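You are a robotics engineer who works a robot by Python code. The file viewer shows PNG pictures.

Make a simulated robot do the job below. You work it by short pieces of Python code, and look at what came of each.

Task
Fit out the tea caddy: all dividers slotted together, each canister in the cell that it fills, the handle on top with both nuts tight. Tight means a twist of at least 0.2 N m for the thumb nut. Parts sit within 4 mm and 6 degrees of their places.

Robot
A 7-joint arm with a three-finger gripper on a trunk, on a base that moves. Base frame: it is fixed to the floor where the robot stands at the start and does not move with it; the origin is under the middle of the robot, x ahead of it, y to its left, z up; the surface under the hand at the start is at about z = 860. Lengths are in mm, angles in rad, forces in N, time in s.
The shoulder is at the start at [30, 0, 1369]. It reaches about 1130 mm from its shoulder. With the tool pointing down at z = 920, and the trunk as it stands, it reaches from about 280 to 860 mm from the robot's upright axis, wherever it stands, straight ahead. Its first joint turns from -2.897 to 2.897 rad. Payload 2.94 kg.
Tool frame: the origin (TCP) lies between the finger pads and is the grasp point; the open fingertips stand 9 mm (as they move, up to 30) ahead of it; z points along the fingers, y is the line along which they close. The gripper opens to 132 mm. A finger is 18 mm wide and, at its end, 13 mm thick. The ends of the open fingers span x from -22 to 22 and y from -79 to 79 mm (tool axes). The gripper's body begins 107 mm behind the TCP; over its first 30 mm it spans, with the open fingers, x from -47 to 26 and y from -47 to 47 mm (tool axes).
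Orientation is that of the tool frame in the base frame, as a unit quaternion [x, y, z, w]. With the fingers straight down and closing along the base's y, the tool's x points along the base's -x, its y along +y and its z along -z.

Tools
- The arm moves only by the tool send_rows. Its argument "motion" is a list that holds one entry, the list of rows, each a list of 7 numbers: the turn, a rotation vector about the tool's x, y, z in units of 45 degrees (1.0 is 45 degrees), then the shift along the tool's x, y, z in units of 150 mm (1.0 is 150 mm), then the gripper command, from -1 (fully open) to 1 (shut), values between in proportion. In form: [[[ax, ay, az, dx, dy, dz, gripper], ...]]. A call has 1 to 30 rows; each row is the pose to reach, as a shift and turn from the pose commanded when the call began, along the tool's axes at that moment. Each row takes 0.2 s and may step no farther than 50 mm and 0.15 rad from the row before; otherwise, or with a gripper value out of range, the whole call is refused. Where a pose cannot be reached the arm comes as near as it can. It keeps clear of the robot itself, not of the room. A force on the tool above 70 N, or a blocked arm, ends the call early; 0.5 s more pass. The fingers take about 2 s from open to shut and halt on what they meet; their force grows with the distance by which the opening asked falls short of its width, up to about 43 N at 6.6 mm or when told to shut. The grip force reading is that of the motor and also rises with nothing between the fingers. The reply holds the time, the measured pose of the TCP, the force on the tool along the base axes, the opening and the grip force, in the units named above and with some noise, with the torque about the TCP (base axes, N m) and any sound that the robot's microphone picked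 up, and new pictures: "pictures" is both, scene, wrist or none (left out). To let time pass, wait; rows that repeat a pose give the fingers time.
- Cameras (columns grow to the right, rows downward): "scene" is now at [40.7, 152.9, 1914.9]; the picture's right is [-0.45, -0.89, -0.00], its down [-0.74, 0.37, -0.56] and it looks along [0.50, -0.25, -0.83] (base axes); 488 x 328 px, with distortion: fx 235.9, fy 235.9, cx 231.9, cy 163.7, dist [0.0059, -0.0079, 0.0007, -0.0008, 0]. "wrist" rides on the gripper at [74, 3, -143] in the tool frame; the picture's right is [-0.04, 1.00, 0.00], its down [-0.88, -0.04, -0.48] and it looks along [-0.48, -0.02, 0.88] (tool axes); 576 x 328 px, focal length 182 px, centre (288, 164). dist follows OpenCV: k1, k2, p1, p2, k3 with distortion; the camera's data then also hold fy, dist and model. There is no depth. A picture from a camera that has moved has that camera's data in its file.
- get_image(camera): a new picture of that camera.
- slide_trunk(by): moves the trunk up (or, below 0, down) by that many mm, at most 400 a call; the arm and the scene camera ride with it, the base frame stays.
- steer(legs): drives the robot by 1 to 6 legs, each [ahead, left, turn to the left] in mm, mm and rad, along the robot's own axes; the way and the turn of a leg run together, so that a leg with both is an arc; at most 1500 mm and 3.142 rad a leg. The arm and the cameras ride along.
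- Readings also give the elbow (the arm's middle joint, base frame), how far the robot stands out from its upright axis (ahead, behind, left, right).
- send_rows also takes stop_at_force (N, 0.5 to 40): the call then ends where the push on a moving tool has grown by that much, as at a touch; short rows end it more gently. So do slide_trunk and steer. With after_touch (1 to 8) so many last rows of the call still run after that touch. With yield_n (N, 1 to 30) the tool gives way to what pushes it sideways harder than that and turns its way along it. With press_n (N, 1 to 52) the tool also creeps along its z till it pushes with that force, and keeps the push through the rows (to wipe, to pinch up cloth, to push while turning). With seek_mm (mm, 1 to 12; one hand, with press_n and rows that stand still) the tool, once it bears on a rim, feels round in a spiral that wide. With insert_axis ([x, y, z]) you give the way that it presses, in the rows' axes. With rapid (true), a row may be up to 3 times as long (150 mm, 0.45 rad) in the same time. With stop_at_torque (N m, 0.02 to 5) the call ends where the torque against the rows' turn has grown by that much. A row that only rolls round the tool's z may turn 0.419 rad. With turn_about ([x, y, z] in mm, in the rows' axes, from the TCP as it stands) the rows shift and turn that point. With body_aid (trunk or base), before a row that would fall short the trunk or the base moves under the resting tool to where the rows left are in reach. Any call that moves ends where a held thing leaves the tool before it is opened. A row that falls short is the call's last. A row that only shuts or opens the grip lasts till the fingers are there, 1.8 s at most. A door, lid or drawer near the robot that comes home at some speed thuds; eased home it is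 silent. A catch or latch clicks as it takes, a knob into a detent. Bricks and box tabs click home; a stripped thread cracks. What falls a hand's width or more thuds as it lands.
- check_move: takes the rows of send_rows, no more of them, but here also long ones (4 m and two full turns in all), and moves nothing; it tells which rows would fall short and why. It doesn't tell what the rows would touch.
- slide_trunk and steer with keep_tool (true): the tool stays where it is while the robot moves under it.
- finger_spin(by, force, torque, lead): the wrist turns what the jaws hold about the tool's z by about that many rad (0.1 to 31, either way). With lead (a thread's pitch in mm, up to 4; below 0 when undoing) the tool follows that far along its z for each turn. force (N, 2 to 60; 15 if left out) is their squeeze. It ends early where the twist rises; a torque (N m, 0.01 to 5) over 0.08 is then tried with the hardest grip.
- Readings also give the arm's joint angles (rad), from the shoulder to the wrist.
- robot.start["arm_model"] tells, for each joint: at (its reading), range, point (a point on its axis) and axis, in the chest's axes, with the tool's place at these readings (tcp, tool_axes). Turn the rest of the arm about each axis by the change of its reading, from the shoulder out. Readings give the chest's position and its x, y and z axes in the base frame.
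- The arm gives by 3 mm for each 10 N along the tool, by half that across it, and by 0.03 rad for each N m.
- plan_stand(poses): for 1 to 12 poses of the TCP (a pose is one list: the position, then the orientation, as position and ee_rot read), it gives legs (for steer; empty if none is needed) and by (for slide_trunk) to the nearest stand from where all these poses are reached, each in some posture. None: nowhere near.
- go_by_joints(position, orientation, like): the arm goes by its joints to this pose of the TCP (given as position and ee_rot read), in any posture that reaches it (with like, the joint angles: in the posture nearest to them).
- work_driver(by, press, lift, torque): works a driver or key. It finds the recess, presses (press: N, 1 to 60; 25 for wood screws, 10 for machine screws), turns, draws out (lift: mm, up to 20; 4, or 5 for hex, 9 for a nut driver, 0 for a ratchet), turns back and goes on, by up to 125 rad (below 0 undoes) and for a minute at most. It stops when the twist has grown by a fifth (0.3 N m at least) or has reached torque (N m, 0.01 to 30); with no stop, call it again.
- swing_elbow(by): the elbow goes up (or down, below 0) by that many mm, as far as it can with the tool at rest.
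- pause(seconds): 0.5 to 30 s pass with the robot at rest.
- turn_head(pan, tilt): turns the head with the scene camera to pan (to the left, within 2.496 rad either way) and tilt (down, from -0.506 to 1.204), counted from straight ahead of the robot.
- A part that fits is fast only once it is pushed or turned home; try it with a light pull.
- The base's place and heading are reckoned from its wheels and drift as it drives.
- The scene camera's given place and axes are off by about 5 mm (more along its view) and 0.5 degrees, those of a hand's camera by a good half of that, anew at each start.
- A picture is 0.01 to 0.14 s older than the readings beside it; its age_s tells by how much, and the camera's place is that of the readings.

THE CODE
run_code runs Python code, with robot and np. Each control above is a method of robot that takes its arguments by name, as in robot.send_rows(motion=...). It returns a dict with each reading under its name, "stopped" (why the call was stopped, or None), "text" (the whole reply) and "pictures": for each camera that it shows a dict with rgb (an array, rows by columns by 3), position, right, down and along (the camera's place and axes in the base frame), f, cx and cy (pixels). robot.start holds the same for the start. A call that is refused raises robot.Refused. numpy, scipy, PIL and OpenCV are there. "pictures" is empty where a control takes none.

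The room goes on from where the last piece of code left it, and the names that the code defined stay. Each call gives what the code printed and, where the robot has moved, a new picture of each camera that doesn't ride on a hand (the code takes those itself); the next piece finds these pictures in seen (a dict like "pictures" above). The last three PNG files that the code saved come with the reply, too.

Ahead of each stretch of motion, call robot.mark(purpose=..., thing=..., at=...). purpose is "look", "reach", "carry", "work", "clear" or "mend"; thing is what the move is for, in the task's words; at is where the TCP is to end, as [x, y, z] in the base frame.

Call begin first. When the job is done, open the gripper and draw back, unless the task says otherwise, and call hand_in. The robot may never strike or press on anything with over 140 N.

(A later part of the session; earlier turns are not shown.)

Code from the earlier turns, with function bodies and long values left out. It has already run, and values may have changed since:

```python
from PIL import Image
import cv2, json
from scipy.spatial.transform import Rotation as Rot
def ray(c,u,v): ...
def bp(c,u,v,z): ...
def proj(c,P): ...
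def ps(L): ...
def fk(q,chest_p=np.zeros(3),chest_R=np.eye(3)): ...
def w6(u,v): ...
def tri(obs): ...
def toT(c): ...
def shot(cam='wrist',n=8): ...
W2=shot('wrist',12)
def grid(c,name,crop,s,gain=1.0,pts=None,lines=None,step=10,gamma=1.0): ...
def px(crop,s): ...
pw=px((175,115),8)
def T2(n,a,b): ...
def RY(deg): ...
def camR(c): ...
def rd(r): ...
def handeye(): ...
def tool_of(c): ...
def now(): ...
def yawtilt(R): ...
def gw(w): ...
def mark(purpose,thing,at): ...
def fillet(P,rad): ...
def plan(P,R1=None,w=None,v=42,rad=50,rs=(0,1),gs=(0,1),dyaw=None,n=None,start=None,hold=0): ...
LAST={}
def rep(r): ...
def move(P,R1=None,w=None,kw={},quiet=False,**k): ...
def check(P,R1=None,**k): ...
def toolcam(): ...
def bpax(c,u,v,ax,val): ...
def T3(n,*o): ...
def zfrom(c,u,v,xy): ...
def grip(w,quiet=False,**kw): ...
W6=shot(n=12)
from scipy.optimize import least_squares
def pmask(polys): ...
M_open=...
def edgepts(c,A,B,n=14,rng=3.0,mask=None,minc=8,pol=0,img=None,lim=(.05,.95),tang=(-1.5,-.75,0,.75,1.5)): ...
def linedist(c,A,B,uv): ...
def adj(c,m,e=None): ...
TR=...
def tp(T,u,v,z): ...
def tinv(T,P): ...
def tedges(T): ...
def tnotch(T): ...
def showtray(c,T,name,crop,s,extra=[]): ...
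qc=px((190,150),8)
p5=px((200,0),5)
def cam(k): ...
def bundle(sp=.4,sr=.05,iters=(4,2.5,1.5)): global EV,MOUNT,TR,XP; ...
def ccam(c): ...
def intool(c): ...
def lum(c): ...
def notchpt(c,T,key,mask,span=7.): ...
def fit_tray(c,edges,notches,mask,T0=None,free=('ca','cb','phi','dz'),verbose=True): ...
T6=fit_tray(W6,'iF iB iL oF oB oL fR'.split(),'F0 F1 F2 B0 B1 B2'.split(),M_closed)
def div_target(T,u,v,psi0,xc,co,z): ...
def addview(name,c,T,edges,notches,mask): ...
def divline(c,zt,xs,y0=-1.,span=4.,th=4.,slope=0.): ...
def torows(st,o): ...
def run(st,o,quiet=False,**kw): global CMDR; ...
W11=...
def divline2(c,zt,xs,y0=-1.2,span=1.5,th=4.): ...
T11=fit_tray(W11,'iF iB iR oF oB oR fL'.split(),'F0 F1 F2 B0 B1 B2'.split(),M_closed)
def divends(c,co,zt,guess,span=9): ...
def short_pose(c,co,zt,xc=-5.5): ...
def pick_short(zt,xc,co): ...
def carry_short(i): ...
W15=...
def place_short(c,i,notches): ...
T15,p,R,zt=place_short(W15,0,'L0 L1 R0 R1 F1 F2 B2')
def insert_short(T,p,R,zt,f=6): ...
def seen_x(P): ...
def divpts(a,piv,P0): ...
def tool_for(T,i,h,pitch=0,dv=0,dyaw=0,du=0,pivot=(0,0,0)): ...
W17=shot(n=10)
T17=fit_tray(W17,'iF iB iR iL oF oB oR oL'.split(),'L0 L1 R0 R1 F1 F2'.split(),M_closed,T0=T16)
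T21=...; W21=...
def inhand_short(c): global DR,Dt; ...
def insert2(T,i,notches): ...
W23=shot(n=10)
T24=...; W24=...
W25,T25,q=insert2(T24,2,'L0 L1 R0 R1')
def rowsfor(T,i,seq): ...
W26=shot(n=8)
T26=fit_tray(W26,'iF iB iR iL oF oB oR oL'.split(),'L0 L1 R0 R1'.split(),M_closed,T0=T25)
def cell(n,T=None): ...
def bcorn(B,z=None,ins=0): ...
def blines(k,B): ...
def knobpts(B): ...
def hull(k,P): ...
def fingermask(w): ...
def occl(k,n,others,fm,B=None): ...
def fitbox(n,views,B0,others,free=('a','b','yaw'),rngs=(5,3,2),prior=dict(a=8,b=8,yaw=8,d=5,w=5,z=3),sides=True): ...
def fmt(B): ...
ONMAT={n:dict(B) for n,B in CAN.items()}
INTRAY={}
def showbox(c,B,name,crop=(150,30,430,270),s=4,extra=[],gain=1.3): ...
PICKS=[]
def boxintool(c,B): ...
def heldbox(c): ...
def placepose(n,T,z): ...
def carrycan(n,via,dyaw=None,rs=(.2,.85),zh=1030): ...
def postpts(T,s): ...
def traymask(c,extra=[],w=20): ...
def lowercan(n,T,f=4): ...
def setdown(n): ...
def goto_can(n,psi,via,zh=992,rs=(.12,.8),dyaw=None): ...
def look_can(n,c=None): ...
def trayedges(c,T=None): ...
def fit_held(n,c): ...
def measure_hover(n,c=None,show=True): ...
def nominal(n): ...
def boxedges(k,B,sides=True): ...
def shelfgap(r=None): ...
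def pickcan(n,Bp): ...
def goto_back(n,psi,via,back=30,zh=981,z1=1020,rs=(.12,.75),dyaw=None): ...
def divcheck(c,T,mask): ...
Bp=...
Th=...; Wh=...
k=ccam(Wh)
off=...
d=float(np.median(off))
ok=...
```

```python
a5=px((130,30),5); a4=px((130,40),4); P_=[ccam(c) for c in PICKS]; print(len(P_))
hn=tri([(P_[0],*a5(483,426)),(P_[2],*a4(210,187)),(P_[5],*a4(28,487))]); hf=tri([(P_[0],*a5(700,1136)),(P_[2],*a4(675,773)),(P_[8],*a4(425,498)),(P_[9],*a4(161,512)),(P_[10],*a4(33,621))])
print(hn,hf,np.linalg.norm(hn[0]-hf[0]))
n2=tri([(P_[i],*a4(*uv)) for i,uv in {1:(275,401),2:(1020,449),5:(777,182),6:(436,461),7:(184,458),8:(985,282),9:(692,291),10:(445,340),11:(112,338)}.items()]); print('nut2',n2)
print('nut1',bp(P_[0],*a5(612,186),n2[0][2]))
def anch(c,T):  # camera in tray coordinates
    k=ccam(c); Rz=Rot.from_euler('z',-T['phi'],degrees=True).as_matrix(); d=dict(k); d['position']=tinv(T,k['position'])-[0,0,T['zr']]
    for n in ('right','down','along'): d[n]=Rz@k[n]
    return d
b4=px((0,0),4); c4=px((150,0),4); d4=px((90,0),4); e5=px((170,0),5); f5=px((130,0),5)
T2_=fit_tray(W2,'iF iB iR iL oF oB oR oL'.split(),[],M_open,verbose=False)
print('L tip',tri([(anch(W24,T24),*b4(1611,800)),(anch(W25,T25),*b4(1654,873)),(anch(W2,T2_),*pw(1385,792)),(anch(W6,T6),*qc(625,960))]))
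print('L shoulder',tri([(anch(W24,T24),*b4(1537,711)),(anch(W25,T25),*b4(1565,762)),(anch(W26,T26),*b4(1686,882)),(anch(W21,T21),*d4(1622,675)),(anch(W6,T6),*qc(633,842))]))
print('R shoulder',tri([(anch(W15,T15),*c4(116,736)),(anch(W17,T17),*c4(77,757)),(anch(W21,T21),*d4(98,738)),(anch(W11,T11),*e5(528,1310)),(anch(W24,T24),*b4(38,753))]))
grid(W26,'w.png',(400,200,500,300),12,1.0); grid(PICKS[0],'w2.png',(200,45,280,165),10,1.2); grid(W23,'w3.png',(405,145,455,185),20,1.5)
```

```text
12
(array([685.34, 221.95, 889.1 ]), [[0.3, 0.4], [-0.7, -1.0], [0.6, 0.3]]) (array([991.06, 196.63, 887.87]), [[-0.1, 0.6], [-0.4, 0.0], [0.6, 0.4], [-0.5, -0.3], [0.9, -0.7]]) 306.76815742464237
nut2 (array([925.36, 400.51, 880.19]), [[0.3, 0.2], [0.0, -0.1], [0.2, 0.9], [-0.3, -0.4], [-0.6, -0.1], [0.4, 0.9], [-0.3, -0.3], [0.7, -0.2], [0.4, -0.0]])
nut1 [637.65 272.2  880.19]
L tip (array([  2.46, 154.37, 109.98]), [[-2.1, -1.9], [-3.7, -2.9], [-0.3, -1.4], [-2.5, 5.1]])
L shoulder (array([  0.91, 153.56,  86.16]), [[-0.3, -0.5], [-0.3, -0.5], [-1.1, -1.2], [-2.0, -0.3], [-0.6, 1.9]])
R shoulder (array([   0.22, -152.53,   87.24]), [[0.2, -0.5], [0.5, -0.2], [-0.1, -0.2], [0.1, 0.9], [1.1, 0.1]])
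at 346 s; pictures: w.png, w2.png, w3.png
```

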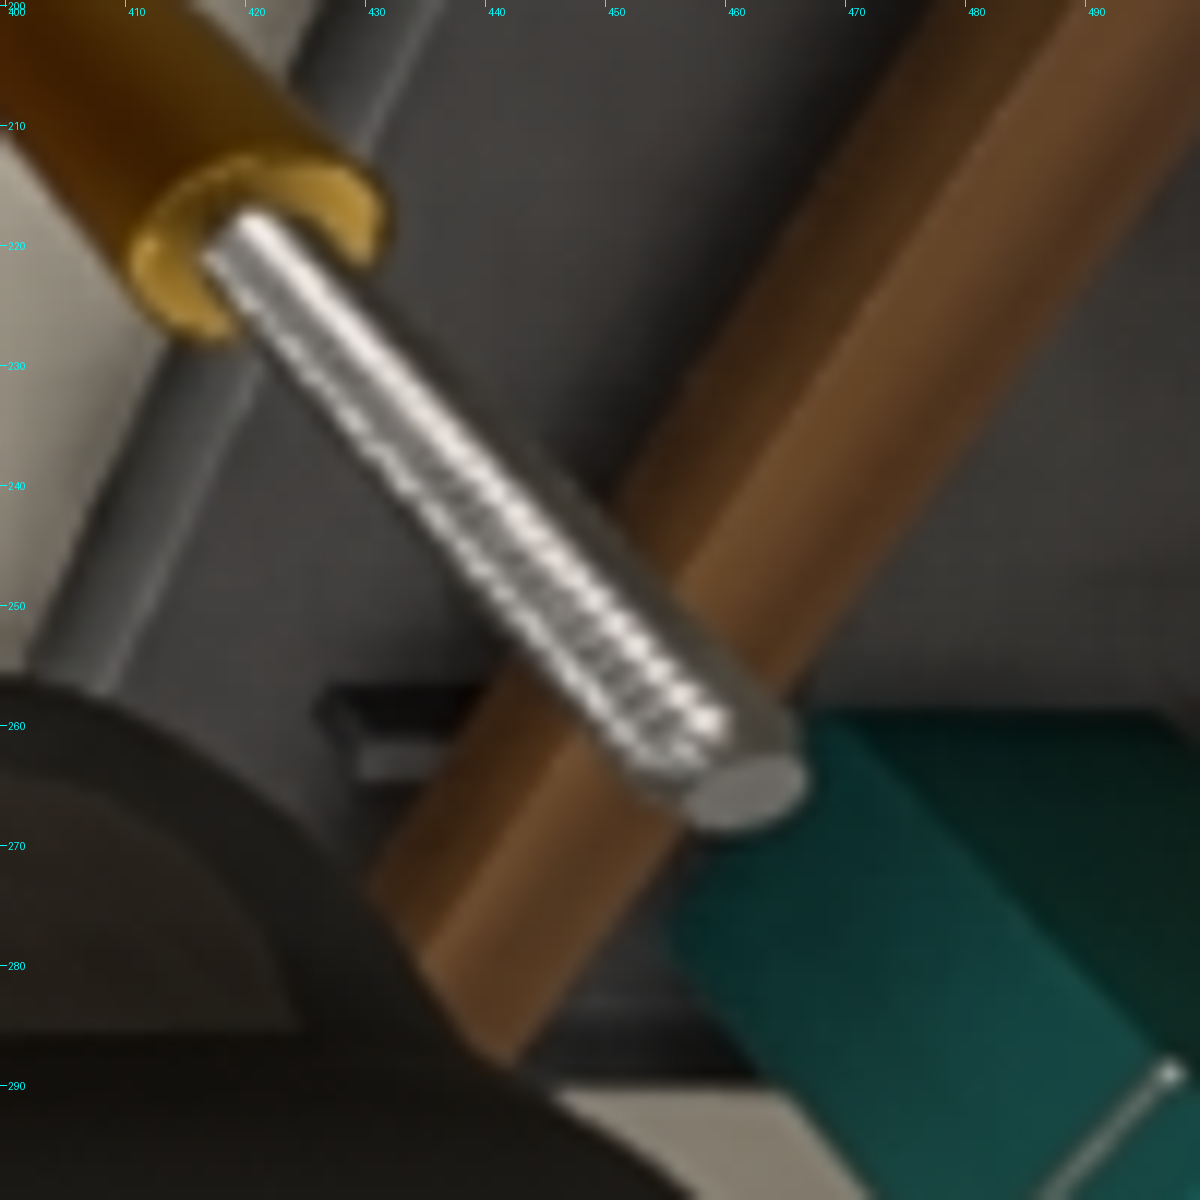

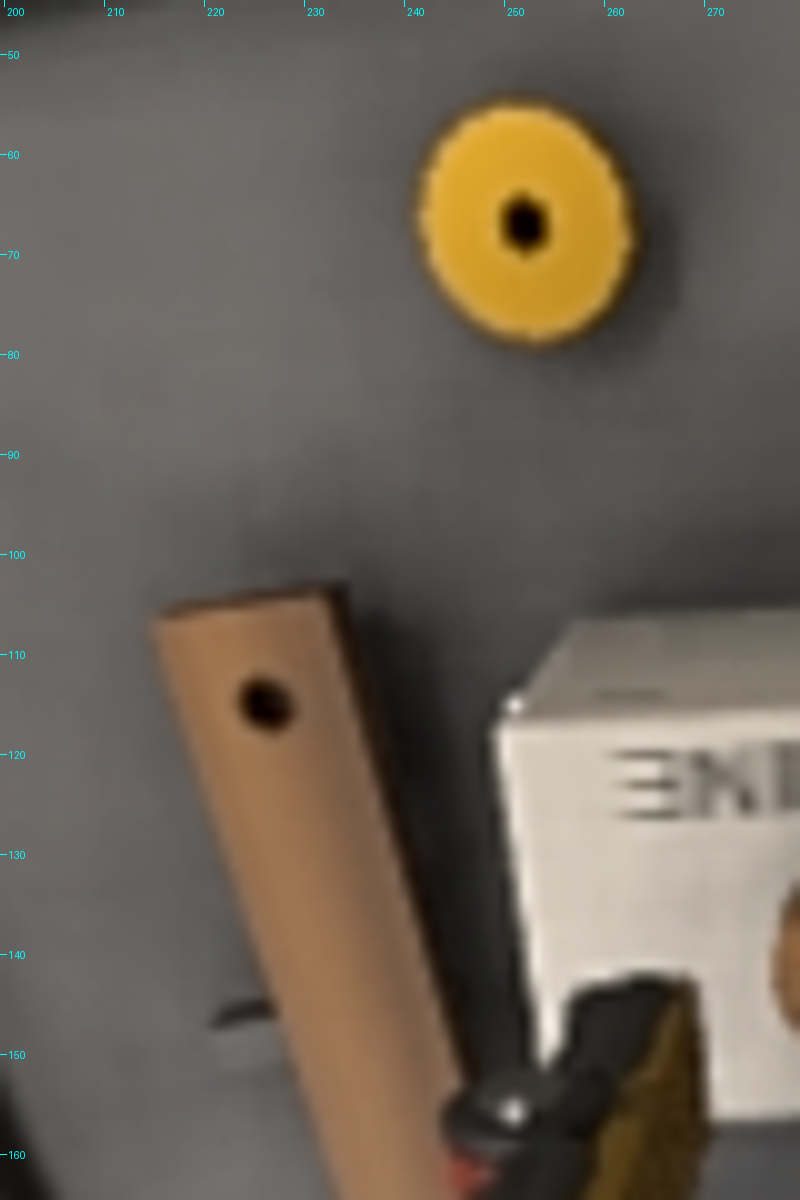

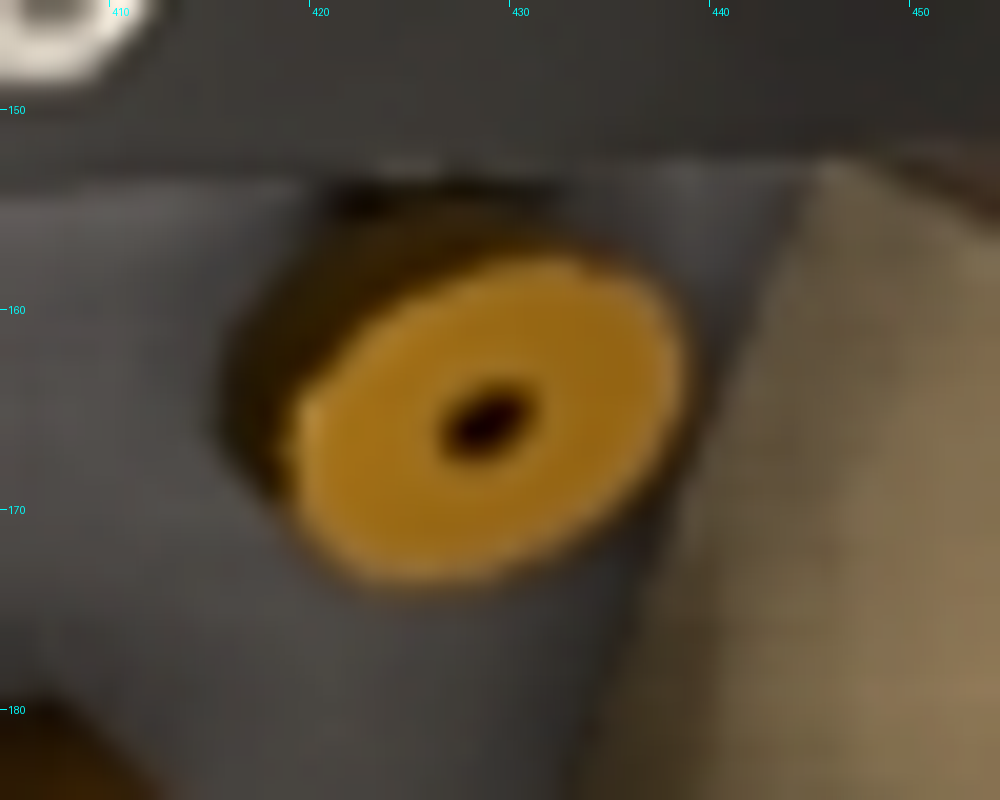

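```python
for c,T,uv in ((W26,T26,(461.8,265.5)),(W24,T24,b4(1611,800)),(W25,T25,b4(1654,873))):
    k=anch(c,T); d=ray(k,*uv); p_=k['position']; t=((np.array([.4,153.2])-p_[:2])@d[:2])/(d[:2]@d[:2]); print(p_+t*d)
setdown('brown')
hdir=(hf[0]-hn[0])[:2]; hdir/=np.linalg.norm(hdir); hpsi=np.degrees(np.arctan2(hdir[1],hdir[0])); g=hn[0][:2]+hdir*102
p0,_=now(); mark('reach','handle',[g[0],g[1],900])
r=move([[p0[0],p0[1],1020],[795,60,1020],[g[0],g[1],1000],[g[0],g[1],936]],RY(hpsi),w=40,rad=45,rs=(.2,.8),gs=(.3,.7),hold=2)
WH0=shot(n=10); grid(WH0,'w.png',(200,0,376,280),5,1.5)
```

```text
[  0.42 153.18 114.8 ]
[  0.52 153.06 114.2 ]
[  0.24 153.39 114.45]
t 351.3 p [785.84 211.92 936.23] yaw -4.36 tilt [ 0.39 -0.08] F [-1.14 -0.27  0.1 ] M [-0.01  0.02  0.  ] w 39.9 gf 0.0 stop None
   > mean force: [0.27, 0.06, 0.15]
   > joints allow a turn about the tool's z of: [3.142, -2.793]
at 351 s; pictures: scene, w.png
```

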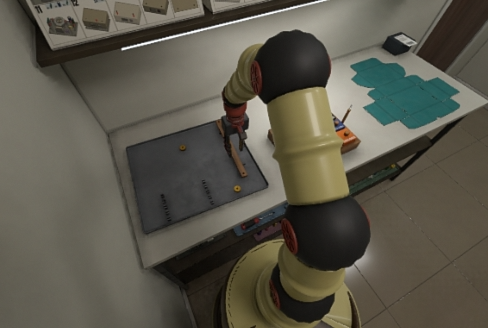

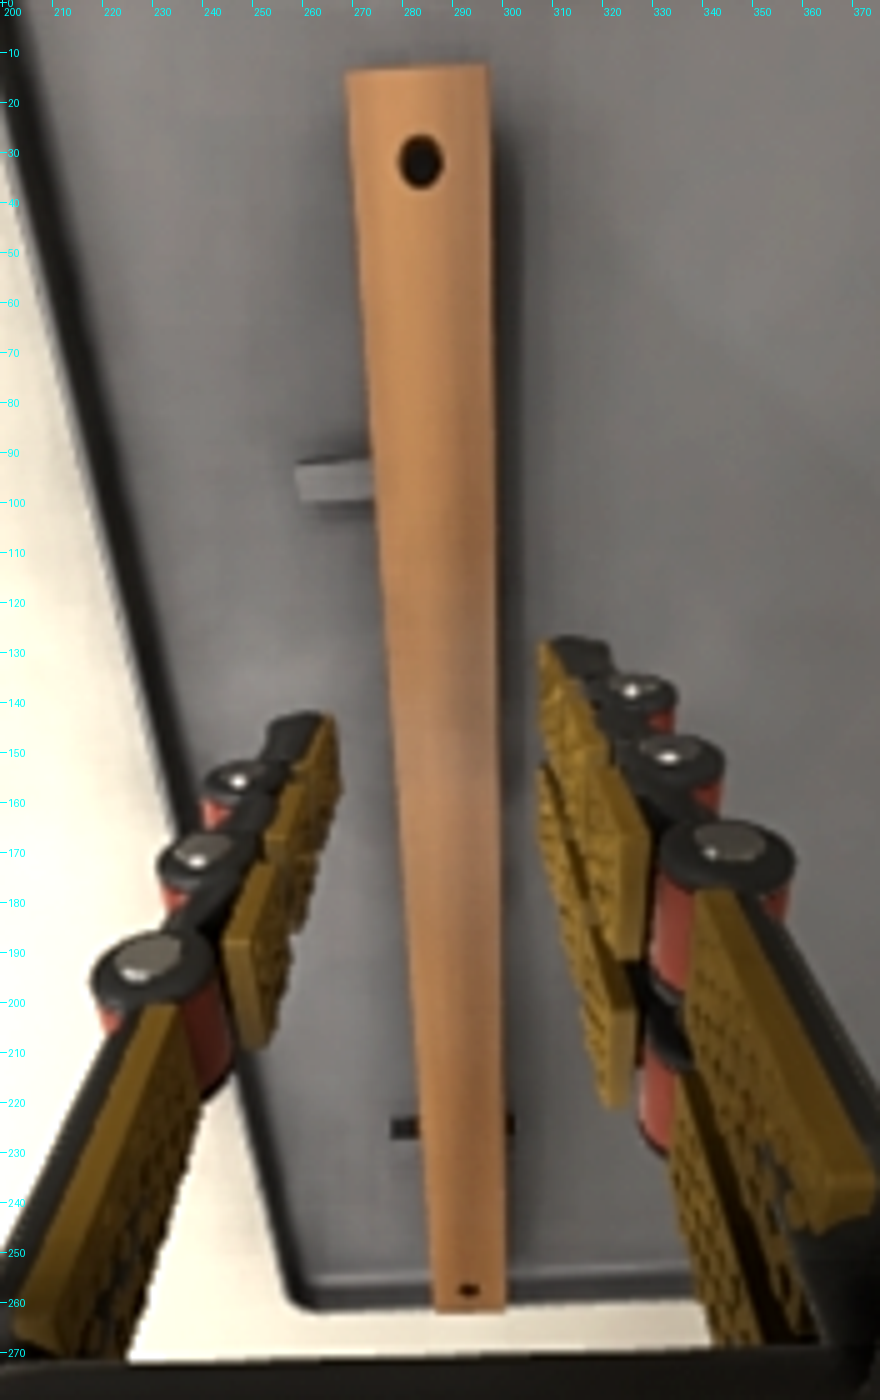

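```python
def blob(c,uv,rad,dark=True):
    I=lum(c); ys,xs=np.mgrid[0:328,0:576]; u,v=uv
    for it in range(3):
        d=np.hypot(xs-u,ys-v); m=d<rad; ring=np.median(I[(d>=rad)&(d<rad+1.5)]); w=(ring-I[m]) if dark else (I[m]-ring); w=np.clip(w/np.percentile(w,95),0,1); w=np.clip((w-.25)/.5,0,1)
        u,v=(w@xs[m])/w.sum(),(w@ys[m])/w.sum()
    return np.array([u,v]),w.sum()
k=intool(WH0); u1,ar=blob(WH0,p5(421,161),8); u2,_=blob(WH0,p5(468,1290),3.5)
A,C=bpax(k,*u1,2,48),bpax(k,*u2,2,48); s_=306/np.linalg.norm(A-C); cp=k['position']; A=cp+(A-cp)*s_; C=cp+(C-cp)*s_; print(A,C)
print('hole dia',bpax(k,u1[0]+4.6,u1[1],2,A[2])[1]-bpax(k,u1[0]-4.6,u1[1],2,A[2])[1])
def barline(c,zt,xs,co0,W=24.):
    k=intool(c); pts=[]
    for x in xs:
        E=[edgepts(k,np.array([x-4,np.polyval(co0,x)+s*W/2,zt]),np.array([x+4,np.polyval(co0,x)+s*W/2,zt]),n=4,rng=1.8,minc=6,lim=(0,1)) for s in (-1,1)]
        if min(len(e) for e in E)>1:
            y=[np.median([bpax(k,u,v,2,zt)[1] for u,v in e]) for e in E]; pts.append([x,np.mean(y),y[1]-y[0]])
    pts=np.array(pts); s=least_squares(lambda q:(np.polyval(q,pts[:,0])-pts[:,1])/.15,co0,loss='cauchy'); return s.x,pts
co0=np.polyfit([A[0],C[0]],[A[1],C[1]],1); co,pts=barline(WH0,A[2],np.arange(110,-200,-25),co0); print(co0*[57.3,1],co*[57.3,1],pts.T)
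p0,Rn=now(); y0,_=yawtilt(Rn); q=p0+Rn@np.array([A[0]-100,co[1]+.1,0]); d=A[2]-11
r=move([[q[0],q[1],p0[2]-10],[q[0],q[1],p0[2]-d]],RY(y0-np.degrees(co[0])),v=9,rad=5,rs=(0,.3),kw=dict(stop_at_force=6))
if not r['stopped']:
    r=grip(0); WH1=shot(n=8); grid(WH1,'w.png',(200,0,376,280),5,1.5)
```

```text
[100.5    1.29  47.94] [-205.5     0.36   47.94]
hole dia 7.914407121609885
[0.17 0.99] [0.16 0.94] [[ 110.     85.     60.     35.     10.    -15.    -40.    -65.    -90.   -115.   -140.   -165.   -190.  ]
 [   1.2     1.17    1.13    1.04    1.01    0.89    0.91    0.74    0.62    0.53    0.72    0.62    0.26]
 [  23.57   23.75   24.09   23.88   23.5    23.81   23.86   23.6    23.51   23.59   24.13   24.12   24.31]]
t 353.4 p [785.85 213.93 900.69] yaw -4.74 tilt [ 0.01 -0.15] F [-0.05  0.08 -0.3 ] M [-0.01 -0.01  0.  ] w 39.9 gf 0.1 stop None
   > joints allow a turn about the tool's z of: [3.142, -2.793]
t 354.5 p [786.24 213.88 900.42] yaw -4.91 tilt [-0.12  0.14] F [-0.09 -0.42  0.2 ] M [0.01 0.04 0.  ] w 23.4 gf 43.0 stop None
   > mean force: [0.06, -0.15, -0.15]
   > joints allow a turn about the tool's z of: [3.142, -2.793]
at 354 s; pictures: scene, w.png
```

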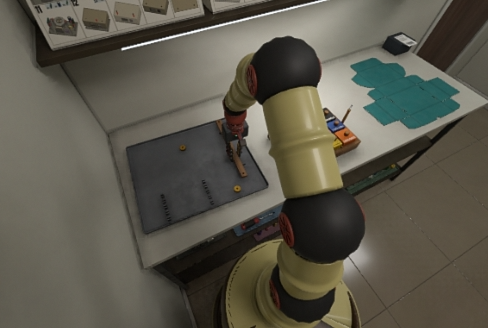

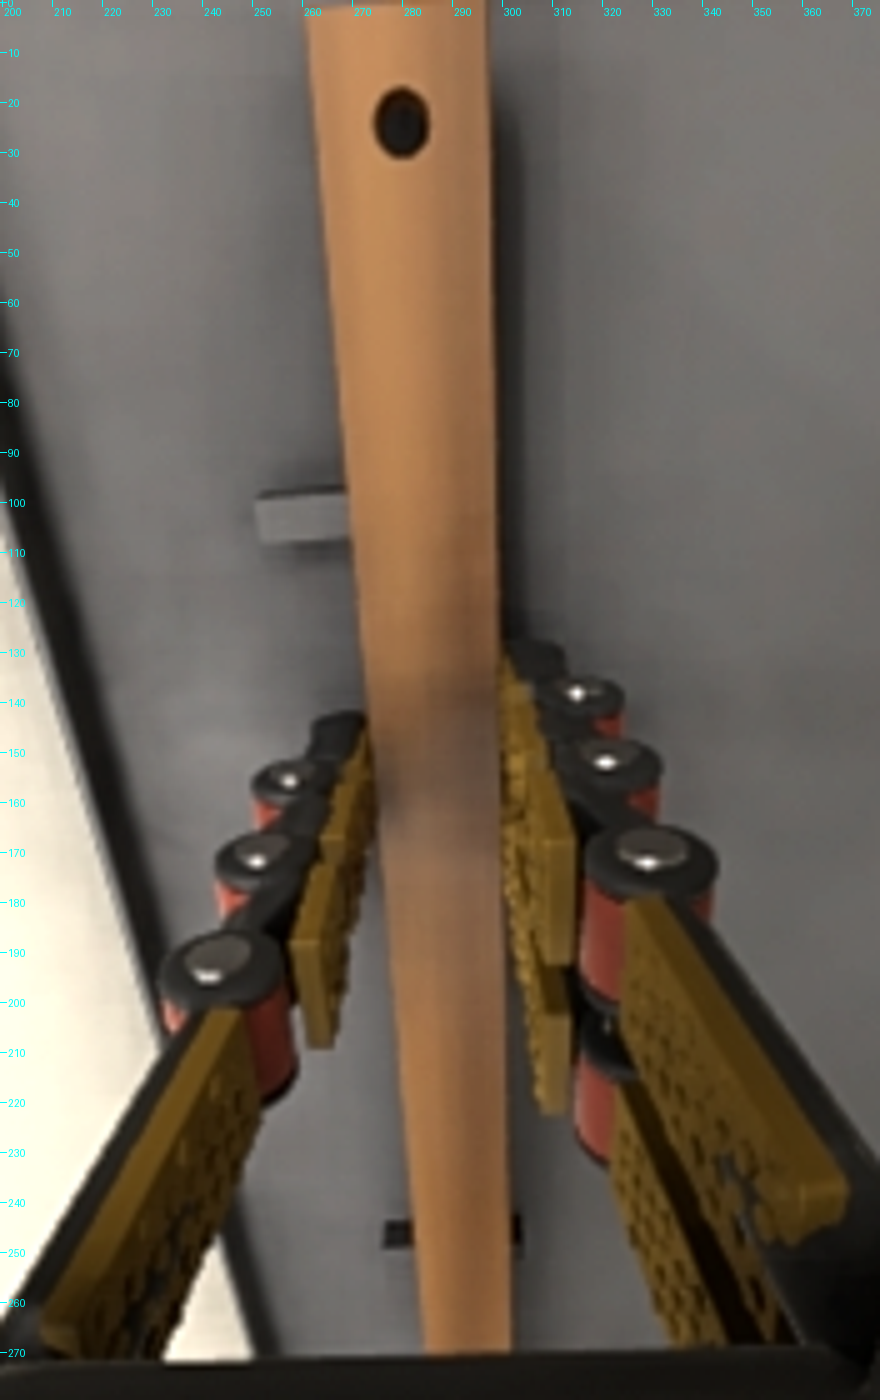

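```python
def bar_inhand(c,zt=11.):
    k=intool(c); u,ar=blob(c,(280,24),10); A=bpax(k,*u,2,zt)
    co,pts=barline(c,zt,np.r_[np.arange(108,30,-12),np.arange(-30,-170,-15)],np.array([0,A[1]]))
    print('hole',A,'line',co*[57.3,1],'n',len(pts),'width',np.median(pts[:5,2]),np.median(pts[-4:,2])); return A,co
A,co=bar_inhand(WH1)
PV=153.1; ZTIP=114.5; BT=12.
def bar_target(T,A,co,h,pitch=0,dyaw=0,du=0,dv=0):
    """near hole's lower mouth h above the left post's tip; pitch>0: far end higher"""
    Rb=RY(-90+T['phi']+dyaw)@Rot.from_euler('y',-pitch,degrees=True).as_matrix(); R=Rb@Rot.from_euler('z',np.arctan(co[0])).as_matrix().T
    return tp(T,.3+du,PV+dv,T['zr']+ZTIP+h)-R@(A+[0,0,BT]),R
q,R=bar_target(TR,A,co,12); print(q,yawtilt(R))
p0,_=now(); mark('carry','handle',[q[0],q[1],1025])
r=move([[p0[0],p0[1],1085],[q[0],q[1],1090],q],R,rad=45,rs=(.33,.9),hold=2)
WH2=shot(n=12); A,co=bar_inhand(WH2)
grid(WH2,'w.png',(100,0,476,290),4,1.1)
```

```text
hole [99.95 -0.52 11.  ] line [-0.1  -0.38] n 17 width 23.816036153288675 24.286598576511427
[ 713.24  -84.86 1064.22] (np.float64(-89.2713337357655), array([0., 0.]))
t 359.7 p [ 713.85  -83.2  1062.93] yaw -88.91 tilt [0.28 0.45] F [-1.02  0.29 -1.1 ] M [ 0.    0.04 -0.02] w 23.4 gf 43.3 stop None
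   > mean force: [0.12, 0.0, -0.71]
   > joints allow a turn about the tool's z of: [2.094, -3.84]
hole [100.67  -0.43  11.  ] line [-0.09 -0.29] n 15 width 23.86683728473156 24.0443620446477
at 360 s; pictures: scene, w.png
```

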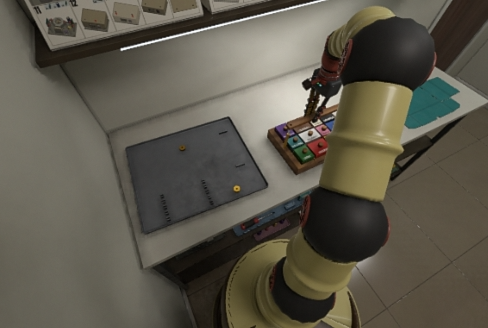

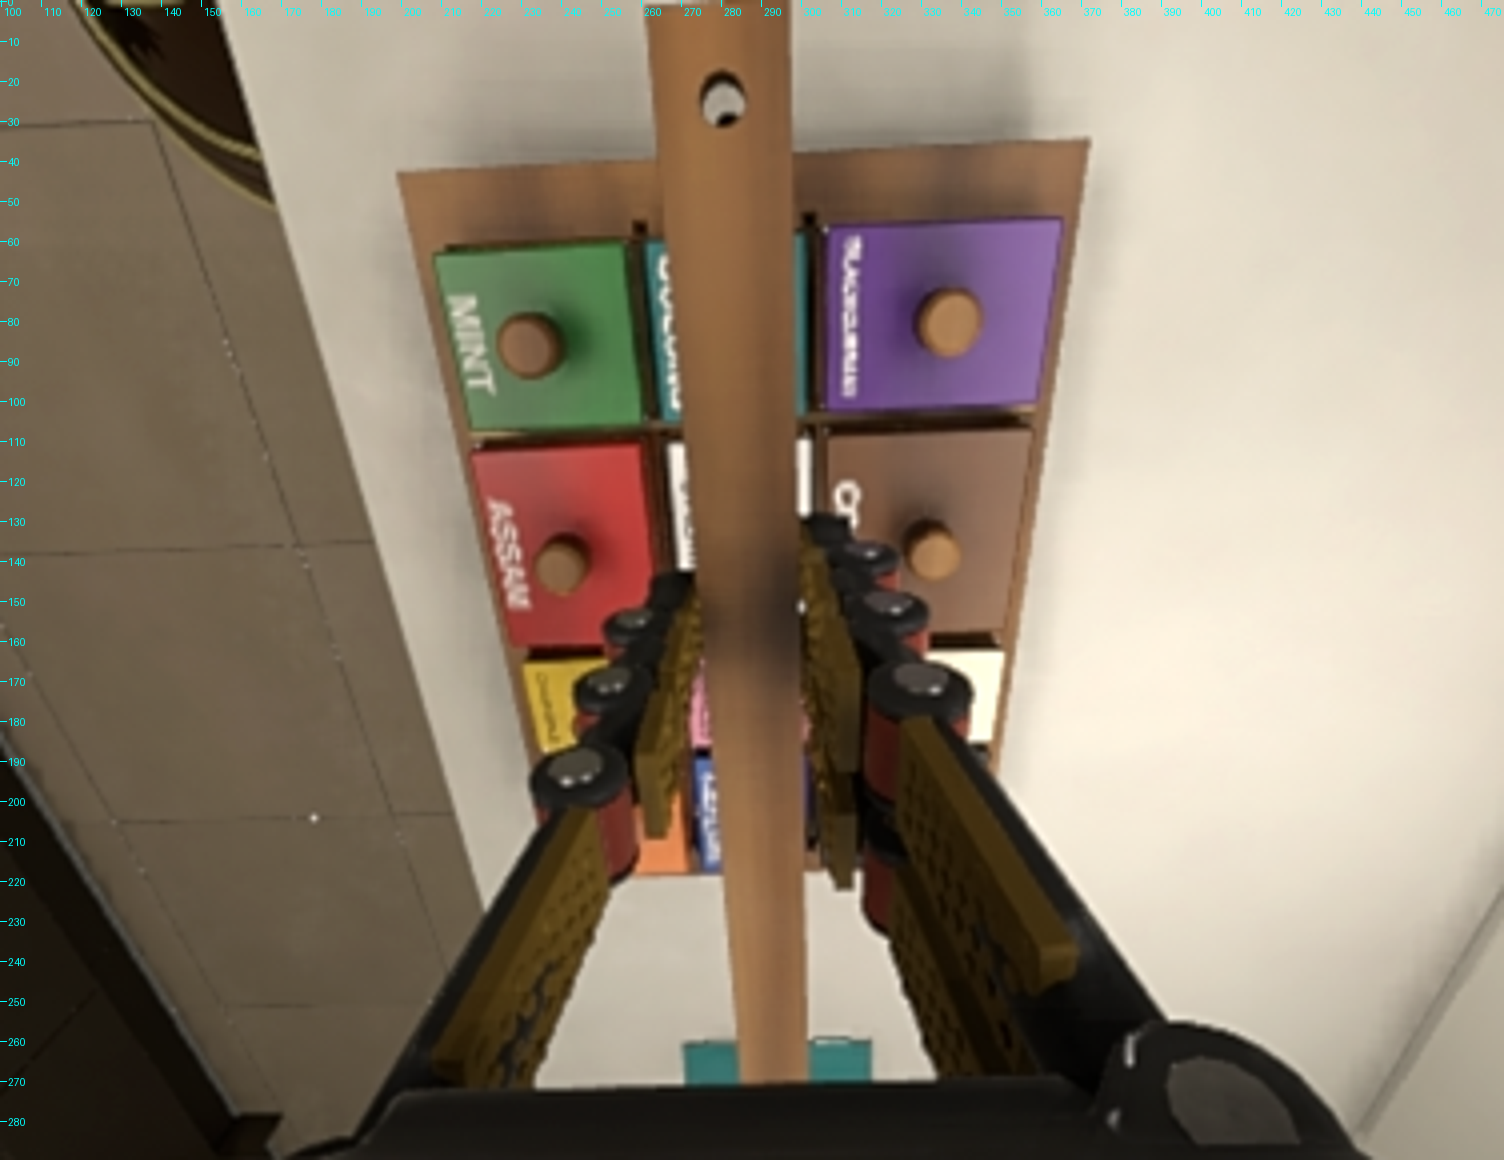

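```python
def barmask(c):
    k=intool(c); m=traymask(c,w=24); cv2.fillConvexPoly(m,hull(k,np.array([[x,y,z] for x in (116,-220) for y in (-13,13) for z in (11,23)])),1); return m
def circ(k,C,r,R=np.eye(3)):
    t=np.linspace(0,2*np.pi,33); return proj(k,np.array(C)+np.c_[r*np.cos(t),r*np.sin(t),0*t]@R.T)
def showhole(c,T,A,name):
    k=ccam(c); kt=intool(c); L=[circ(kt,A,4),circ(kt,A+[0,0,BT],4),circ(k,tp(T,.3,PV,T['zr']+ZTIP),2)]
    a=grid(c,None,(262,5,298,45),18,1.3,gamma=.8); b=grid(c,None,(262,5,298,45),18,1.3,gamma=.8,lines=L); im=Image.new('RGB',(a.width*2,a.height)); im.paste(a,(0,0)); im.paste(b,(a.width,0)); im.save(name)
A=np.array([99.95,-.45,11.])
TH2=fit_tray(WH2,trayedges(WH2),'L0 L1'.split(),barmask(WH2))
q,R=bar_target(TH2,A,co,12); print(q-now()[0],yawtilt(R)[0]-yawtilt(now()[1])[0])
showhole(WH2,TH2,A,'w.png')
```

```text
tray {'ca': 713.42, 'cb': -135.99, 'phi': 0.82, 'zr': 914.81} {'oF': (1, -0.0), 'oB': (9, 0.0), 'oL': (17, 0.0), 'p': (4, 0.0)}
[-0.59  0.37  1.37] -0.3540519491566698
at 360 s; pictures: w.png
```

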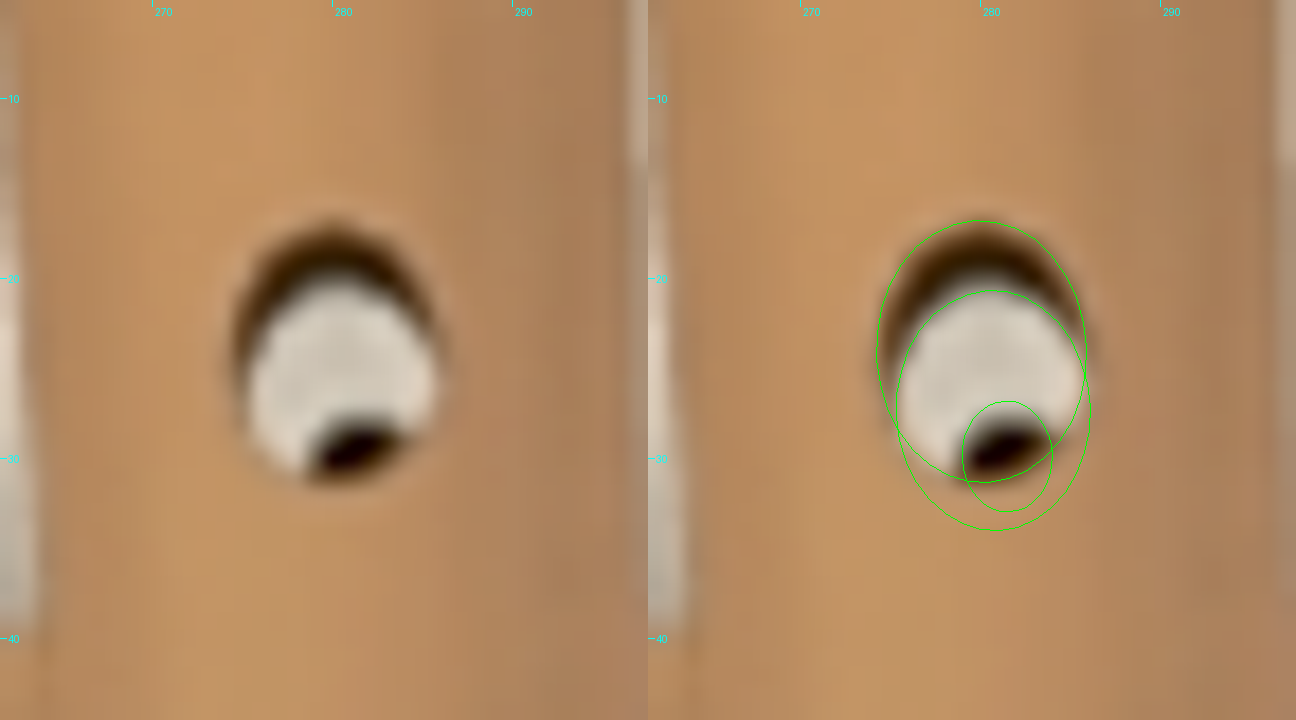

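```python
BT=10.; PV=152.2
q,R=bar_target(TH2,A,co,2.5,pitch=1.1,du=.3)
r=move([q],R,n=4,hold=2)
WH3=shot(n=12)
m=barmask(WH3); TH3=fit_tray(WH3,['oF','oB','oL','oR'],[],m)
# the tray's yaw also from the unmasked outer edges
k=ccam(WH3); m2=fingermask(24)
for e in ('oF','oB','oL'):
    uv=edgepts(k,*tedges(TH3)[e],n=40,rng=1.5,mask=m2); Q=np.array([tinv(TH3,bp(k,*x,TH3['zr'])) for x in uv]); j=0 if e!='oL' else 1
    print(e,len(Q),np.median(Q[:,j]).round(2),np.degrees(np.polyfit(Q[:,1-j],Q[:,j],1)[0]).round(2))
co,pts=barline(WH3,11,np.r_[np.arange(108,30,-12),np.arange(-30,-170,-15)],co); print(co*[57.3,1])
q,R=bar_target(TH3,A,co,2.5,pitch=1.1,du=.3); print(q-now()[0],yawtilt(R)[0]-yawtilt(now()[1])[0])
showhole(WH3,TH3,A,'w.png')
```

```text
t 361.1 p [ 713.15  -85.3  1054.7 ] yaw -89.33 tilt [-0.37 -1.16] F [ 0.16 -0.61 -1.2 ] M [0.06 0.02 0.  ] w 23.4 gf 42.8 stop None
   > mean force: [-0.18, -0.07, -0.52]
   > joints allow a turn about the tool's z of: [2.094, -3.84]
tray {'ca': 714.41, 'cb': -137.16, 'phi': 0.97, 'zr': 914.93} {'oF': (1, -0.0), 'oB': (10, -0.1), 'oL': (18, -0.1), 'p': (4, 0.1)}
oF 28 -116.21 0.07
oB 26 115.92 0.18
oL 35 161.33 0.01
[-0.08 -0.26]
[1.28 0.82 0.14] 0.22815882732443526
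at 361 s; pictures: scene, w.png
```

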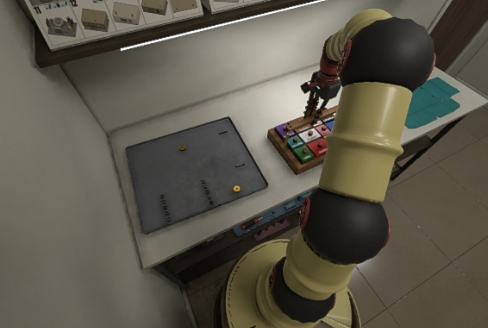

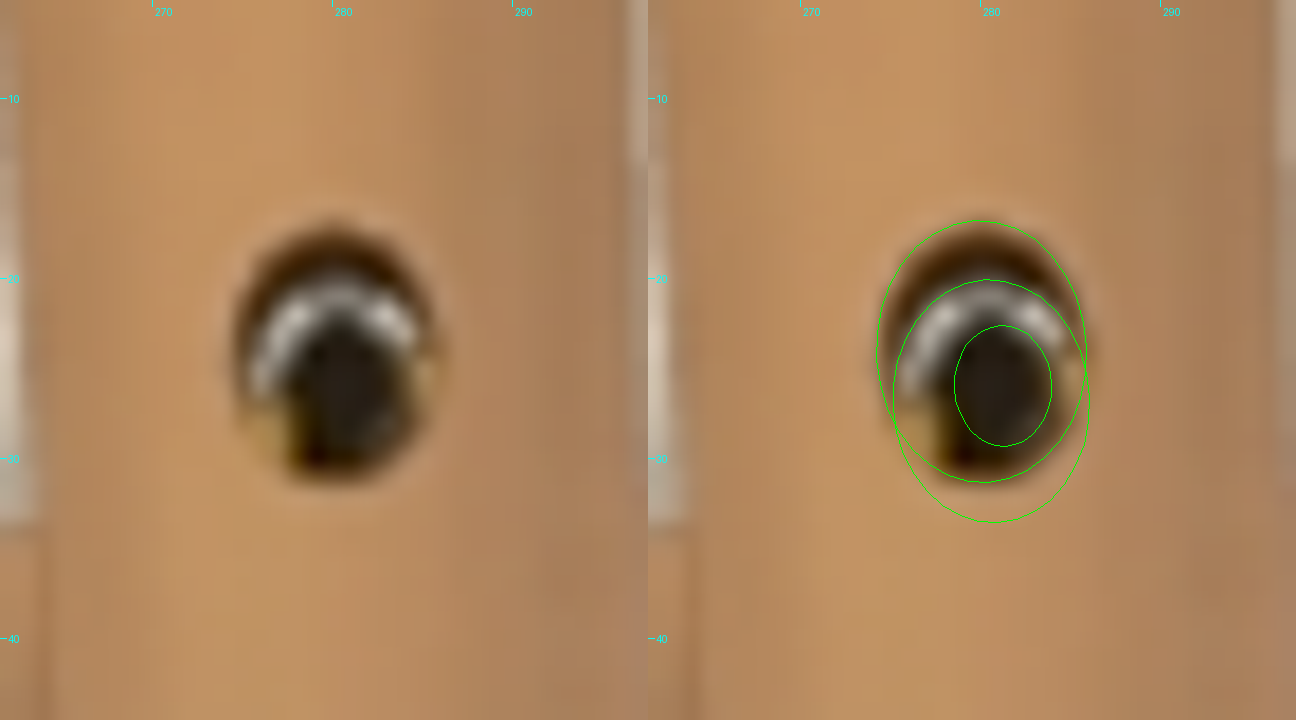

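```python
TH3b=dict(TH3,phi=.86); d=tp(TH3,0,PV,0)-tp(TH3b,0,PV,0); TH3b['ca']+=d[0]; TH3b['cb']+=d[1]
seq=[(1.5,1.1,0),(-.5,1.1,0),(-3,1.1,0),(-5,1.1,0),(-5.8,1.1,.15),(-6.3,1.1,.28),(-6.7,1.1,.05),(-7.1,1.1,-.15),(-7.5,1.1,-.28),(-8.2,1.1,-.05),(-9.2,.9,0),(-10,.6,0),(-10,.6,0),(-10,.6,0)]
o=[(*bar_target(TH3b,A,co,h,pitch=pp,dyaw=y,du=-.45,dv=-.1),1.0) for h,pp,y in seq]
r=run(now(),o,stop_at_force=3.5)
WH4=shot(n=10); S4=shot('scene',8)
co2,pts=barline(WH4,11,np.r_[np.arange(108,30,-12),np.arange(-30,-170,-15)],co); print(co2*[57.3,1],np.polyfit(pts[:,0],pts[:,2],1)*[100,1])
showhole(WH4,TH3b,A,'w.png'); grid(S4,'s.png',(260,70,370,180),9,1.2)
```

```text
t 364.3 p [ 713.33  -86.12 1042.78] yaw -89.39 tilt [ 0.38 -0.66] F [ 0.08 -0.31 -0.6 ] M [ 0.04  0.01 -0.02] w 23.4 gf 42.6 stop None
   > mean force: [0.14, -0.04, -0.71]
   > joints allow a turn about the tool's z of: [2.094, -3.84]
[-0.08 -0.29] [-0.18 24.19]
at 364 s; pictures: scene, w.png, s.png
```

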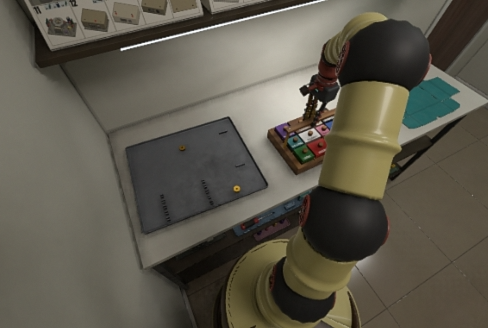

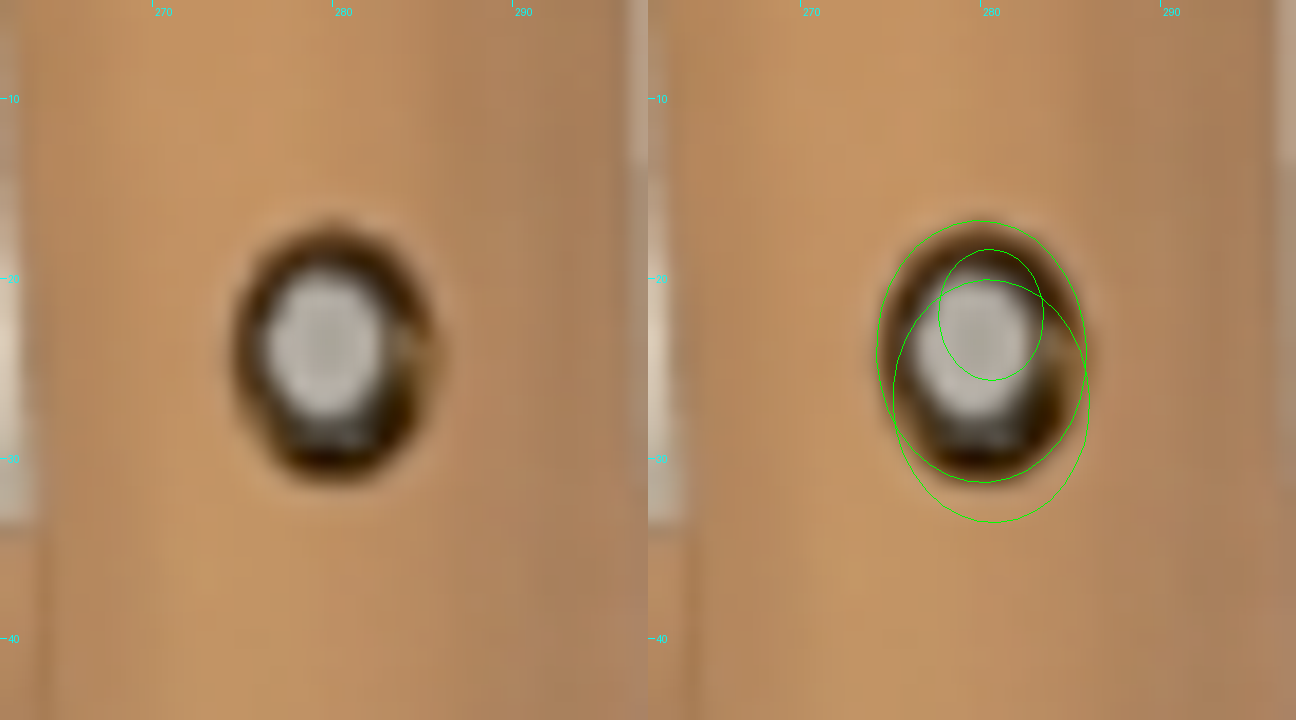

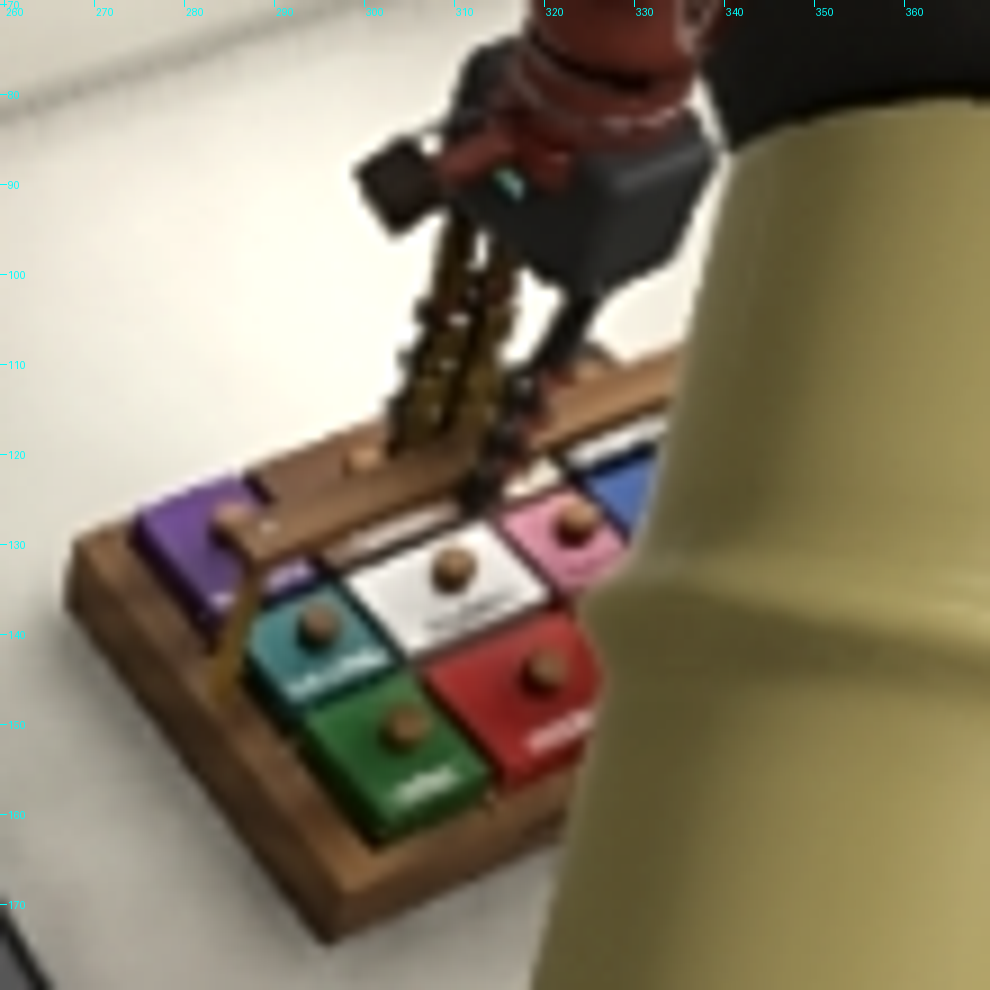

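```python
p0,Rn=now(); y0,_=yawtilt(Rn); R=RY(y0+.05); pv=p0+Rn@(A+[0,0,BT]); q=pv-R@(A+[0,0,BT])
r=move([q-[0,0,3],q-[0,0,21.5]],R,v=4,rad=1,rs=(0,.25),kw=dict(stop_at_force=5))
WH5=shot(n=8); TH5=fit_tray(WH5,['oF','oB','oL'],[],barmask(WH5)); p0,Rn=now(); print('bar underside over rim',(p0+Rn@(A+[0,0,BT]))[2]-TH5['zr'],(p0+Rn@(A+[-305,0,BT]))[2]-TH5['zr'])
grid(WH5,'w.png',(180,0,400,290),4,1.2)
```

```text
t 366.4 p [ 713.92  -85.4  1026.54] yaw -89.23 tilt [-0.27  0.03] F [ 1.3 -0.7  0. ] M [ 0.13  0.   -0.05] w 23.4 gf 42.8 stop stopped in row 8: the force on the tool changed by as much as was asked; the commanded pose now lies on the row's line, as far along as the tool got
   > joints allow a turn about the tool's z of: [2.094, -3.84]
   > stopped in row 8: the force on the tool changed by as much as was asked; the commanded pose now lies on the row's line, as far along as the tool got
tray {'ca': 713.53, 'cb': -137.66, 'phi': 0.96, 'zr': 916.08} {'oF': (1, -0.1), 'oB': (7, 0.0), 'oL': (18, 0.0), 'p': (4, 0.0)}
bar underside over rim 89.51306161869786 89.32800510882453
at 366 s; pictures: scene, w.png
```

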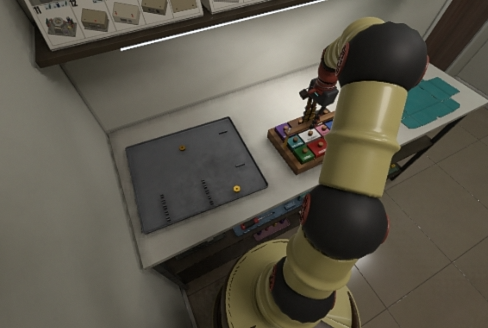

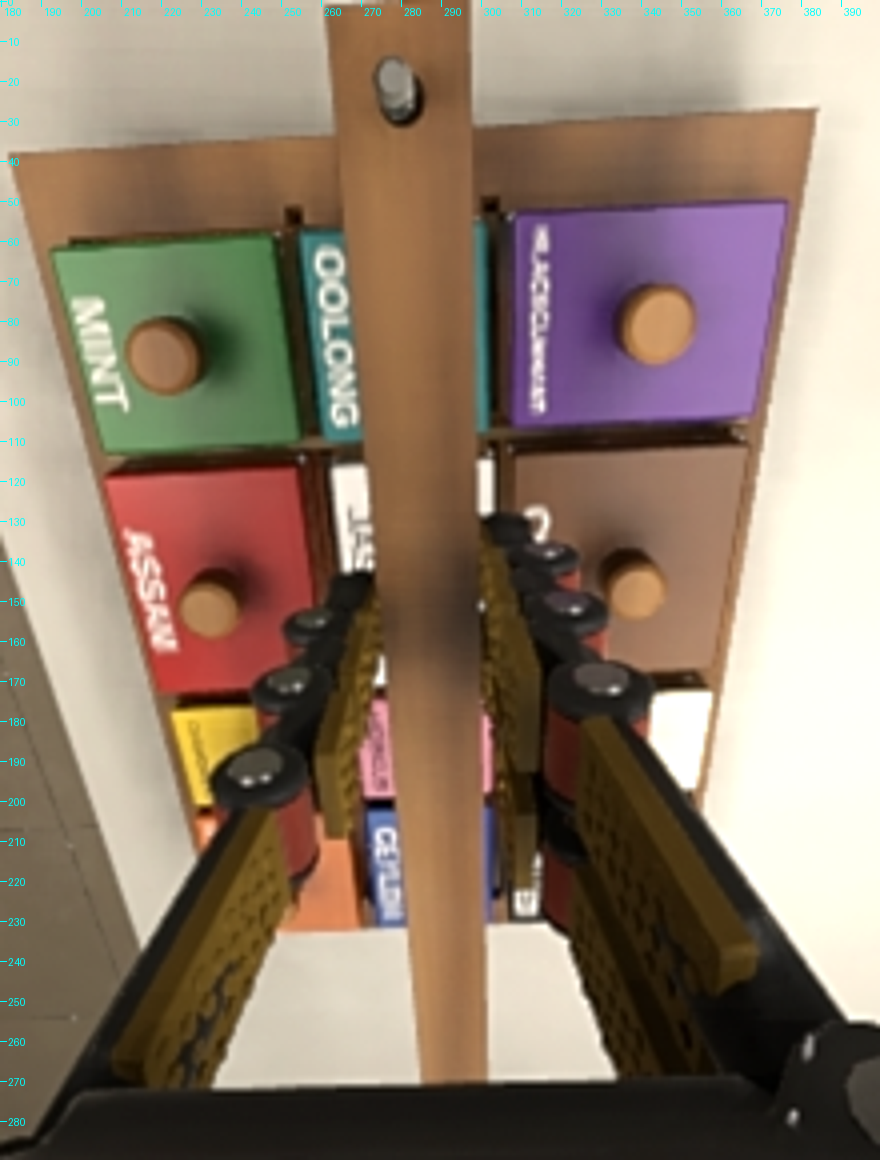

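```python
p0,_=now(); mark('clear','handle',[p0[0],p0[1],1075]); grip(42,quiet=True)
mark('reach','thumb nut',[637.6,272.2,898])
r=move([[p0[0],p0[1],1085],[680,90,1085],[637.6,272.2,1000],[637.6,272.2,930]],RY(-89.2),rad=40,hold=2)
WN0=shot(n=10); grid(WN0,'w.png',(230,90,350,200),9,1.1)
Sx=shot('scene',10); grid(Sx,'s.png',(255,70,385,180),9,1.2)
```

```text
t 371.3 p [636.05 272.87 927.31] yaw -89.30 tilt [ 0.19 -0.16] F [ 0.01  0.72 -0.1 ] M [ 0.04 -0.03 -0.02] w 41.3 gf 0.0 stop None
   > mean force: [-0.17, -0.13, -0.32]
   > joints allow a turn about the tool's z of: [1.571, -4.363]
at 371 s; pictures: scene, w.png, s.png
```

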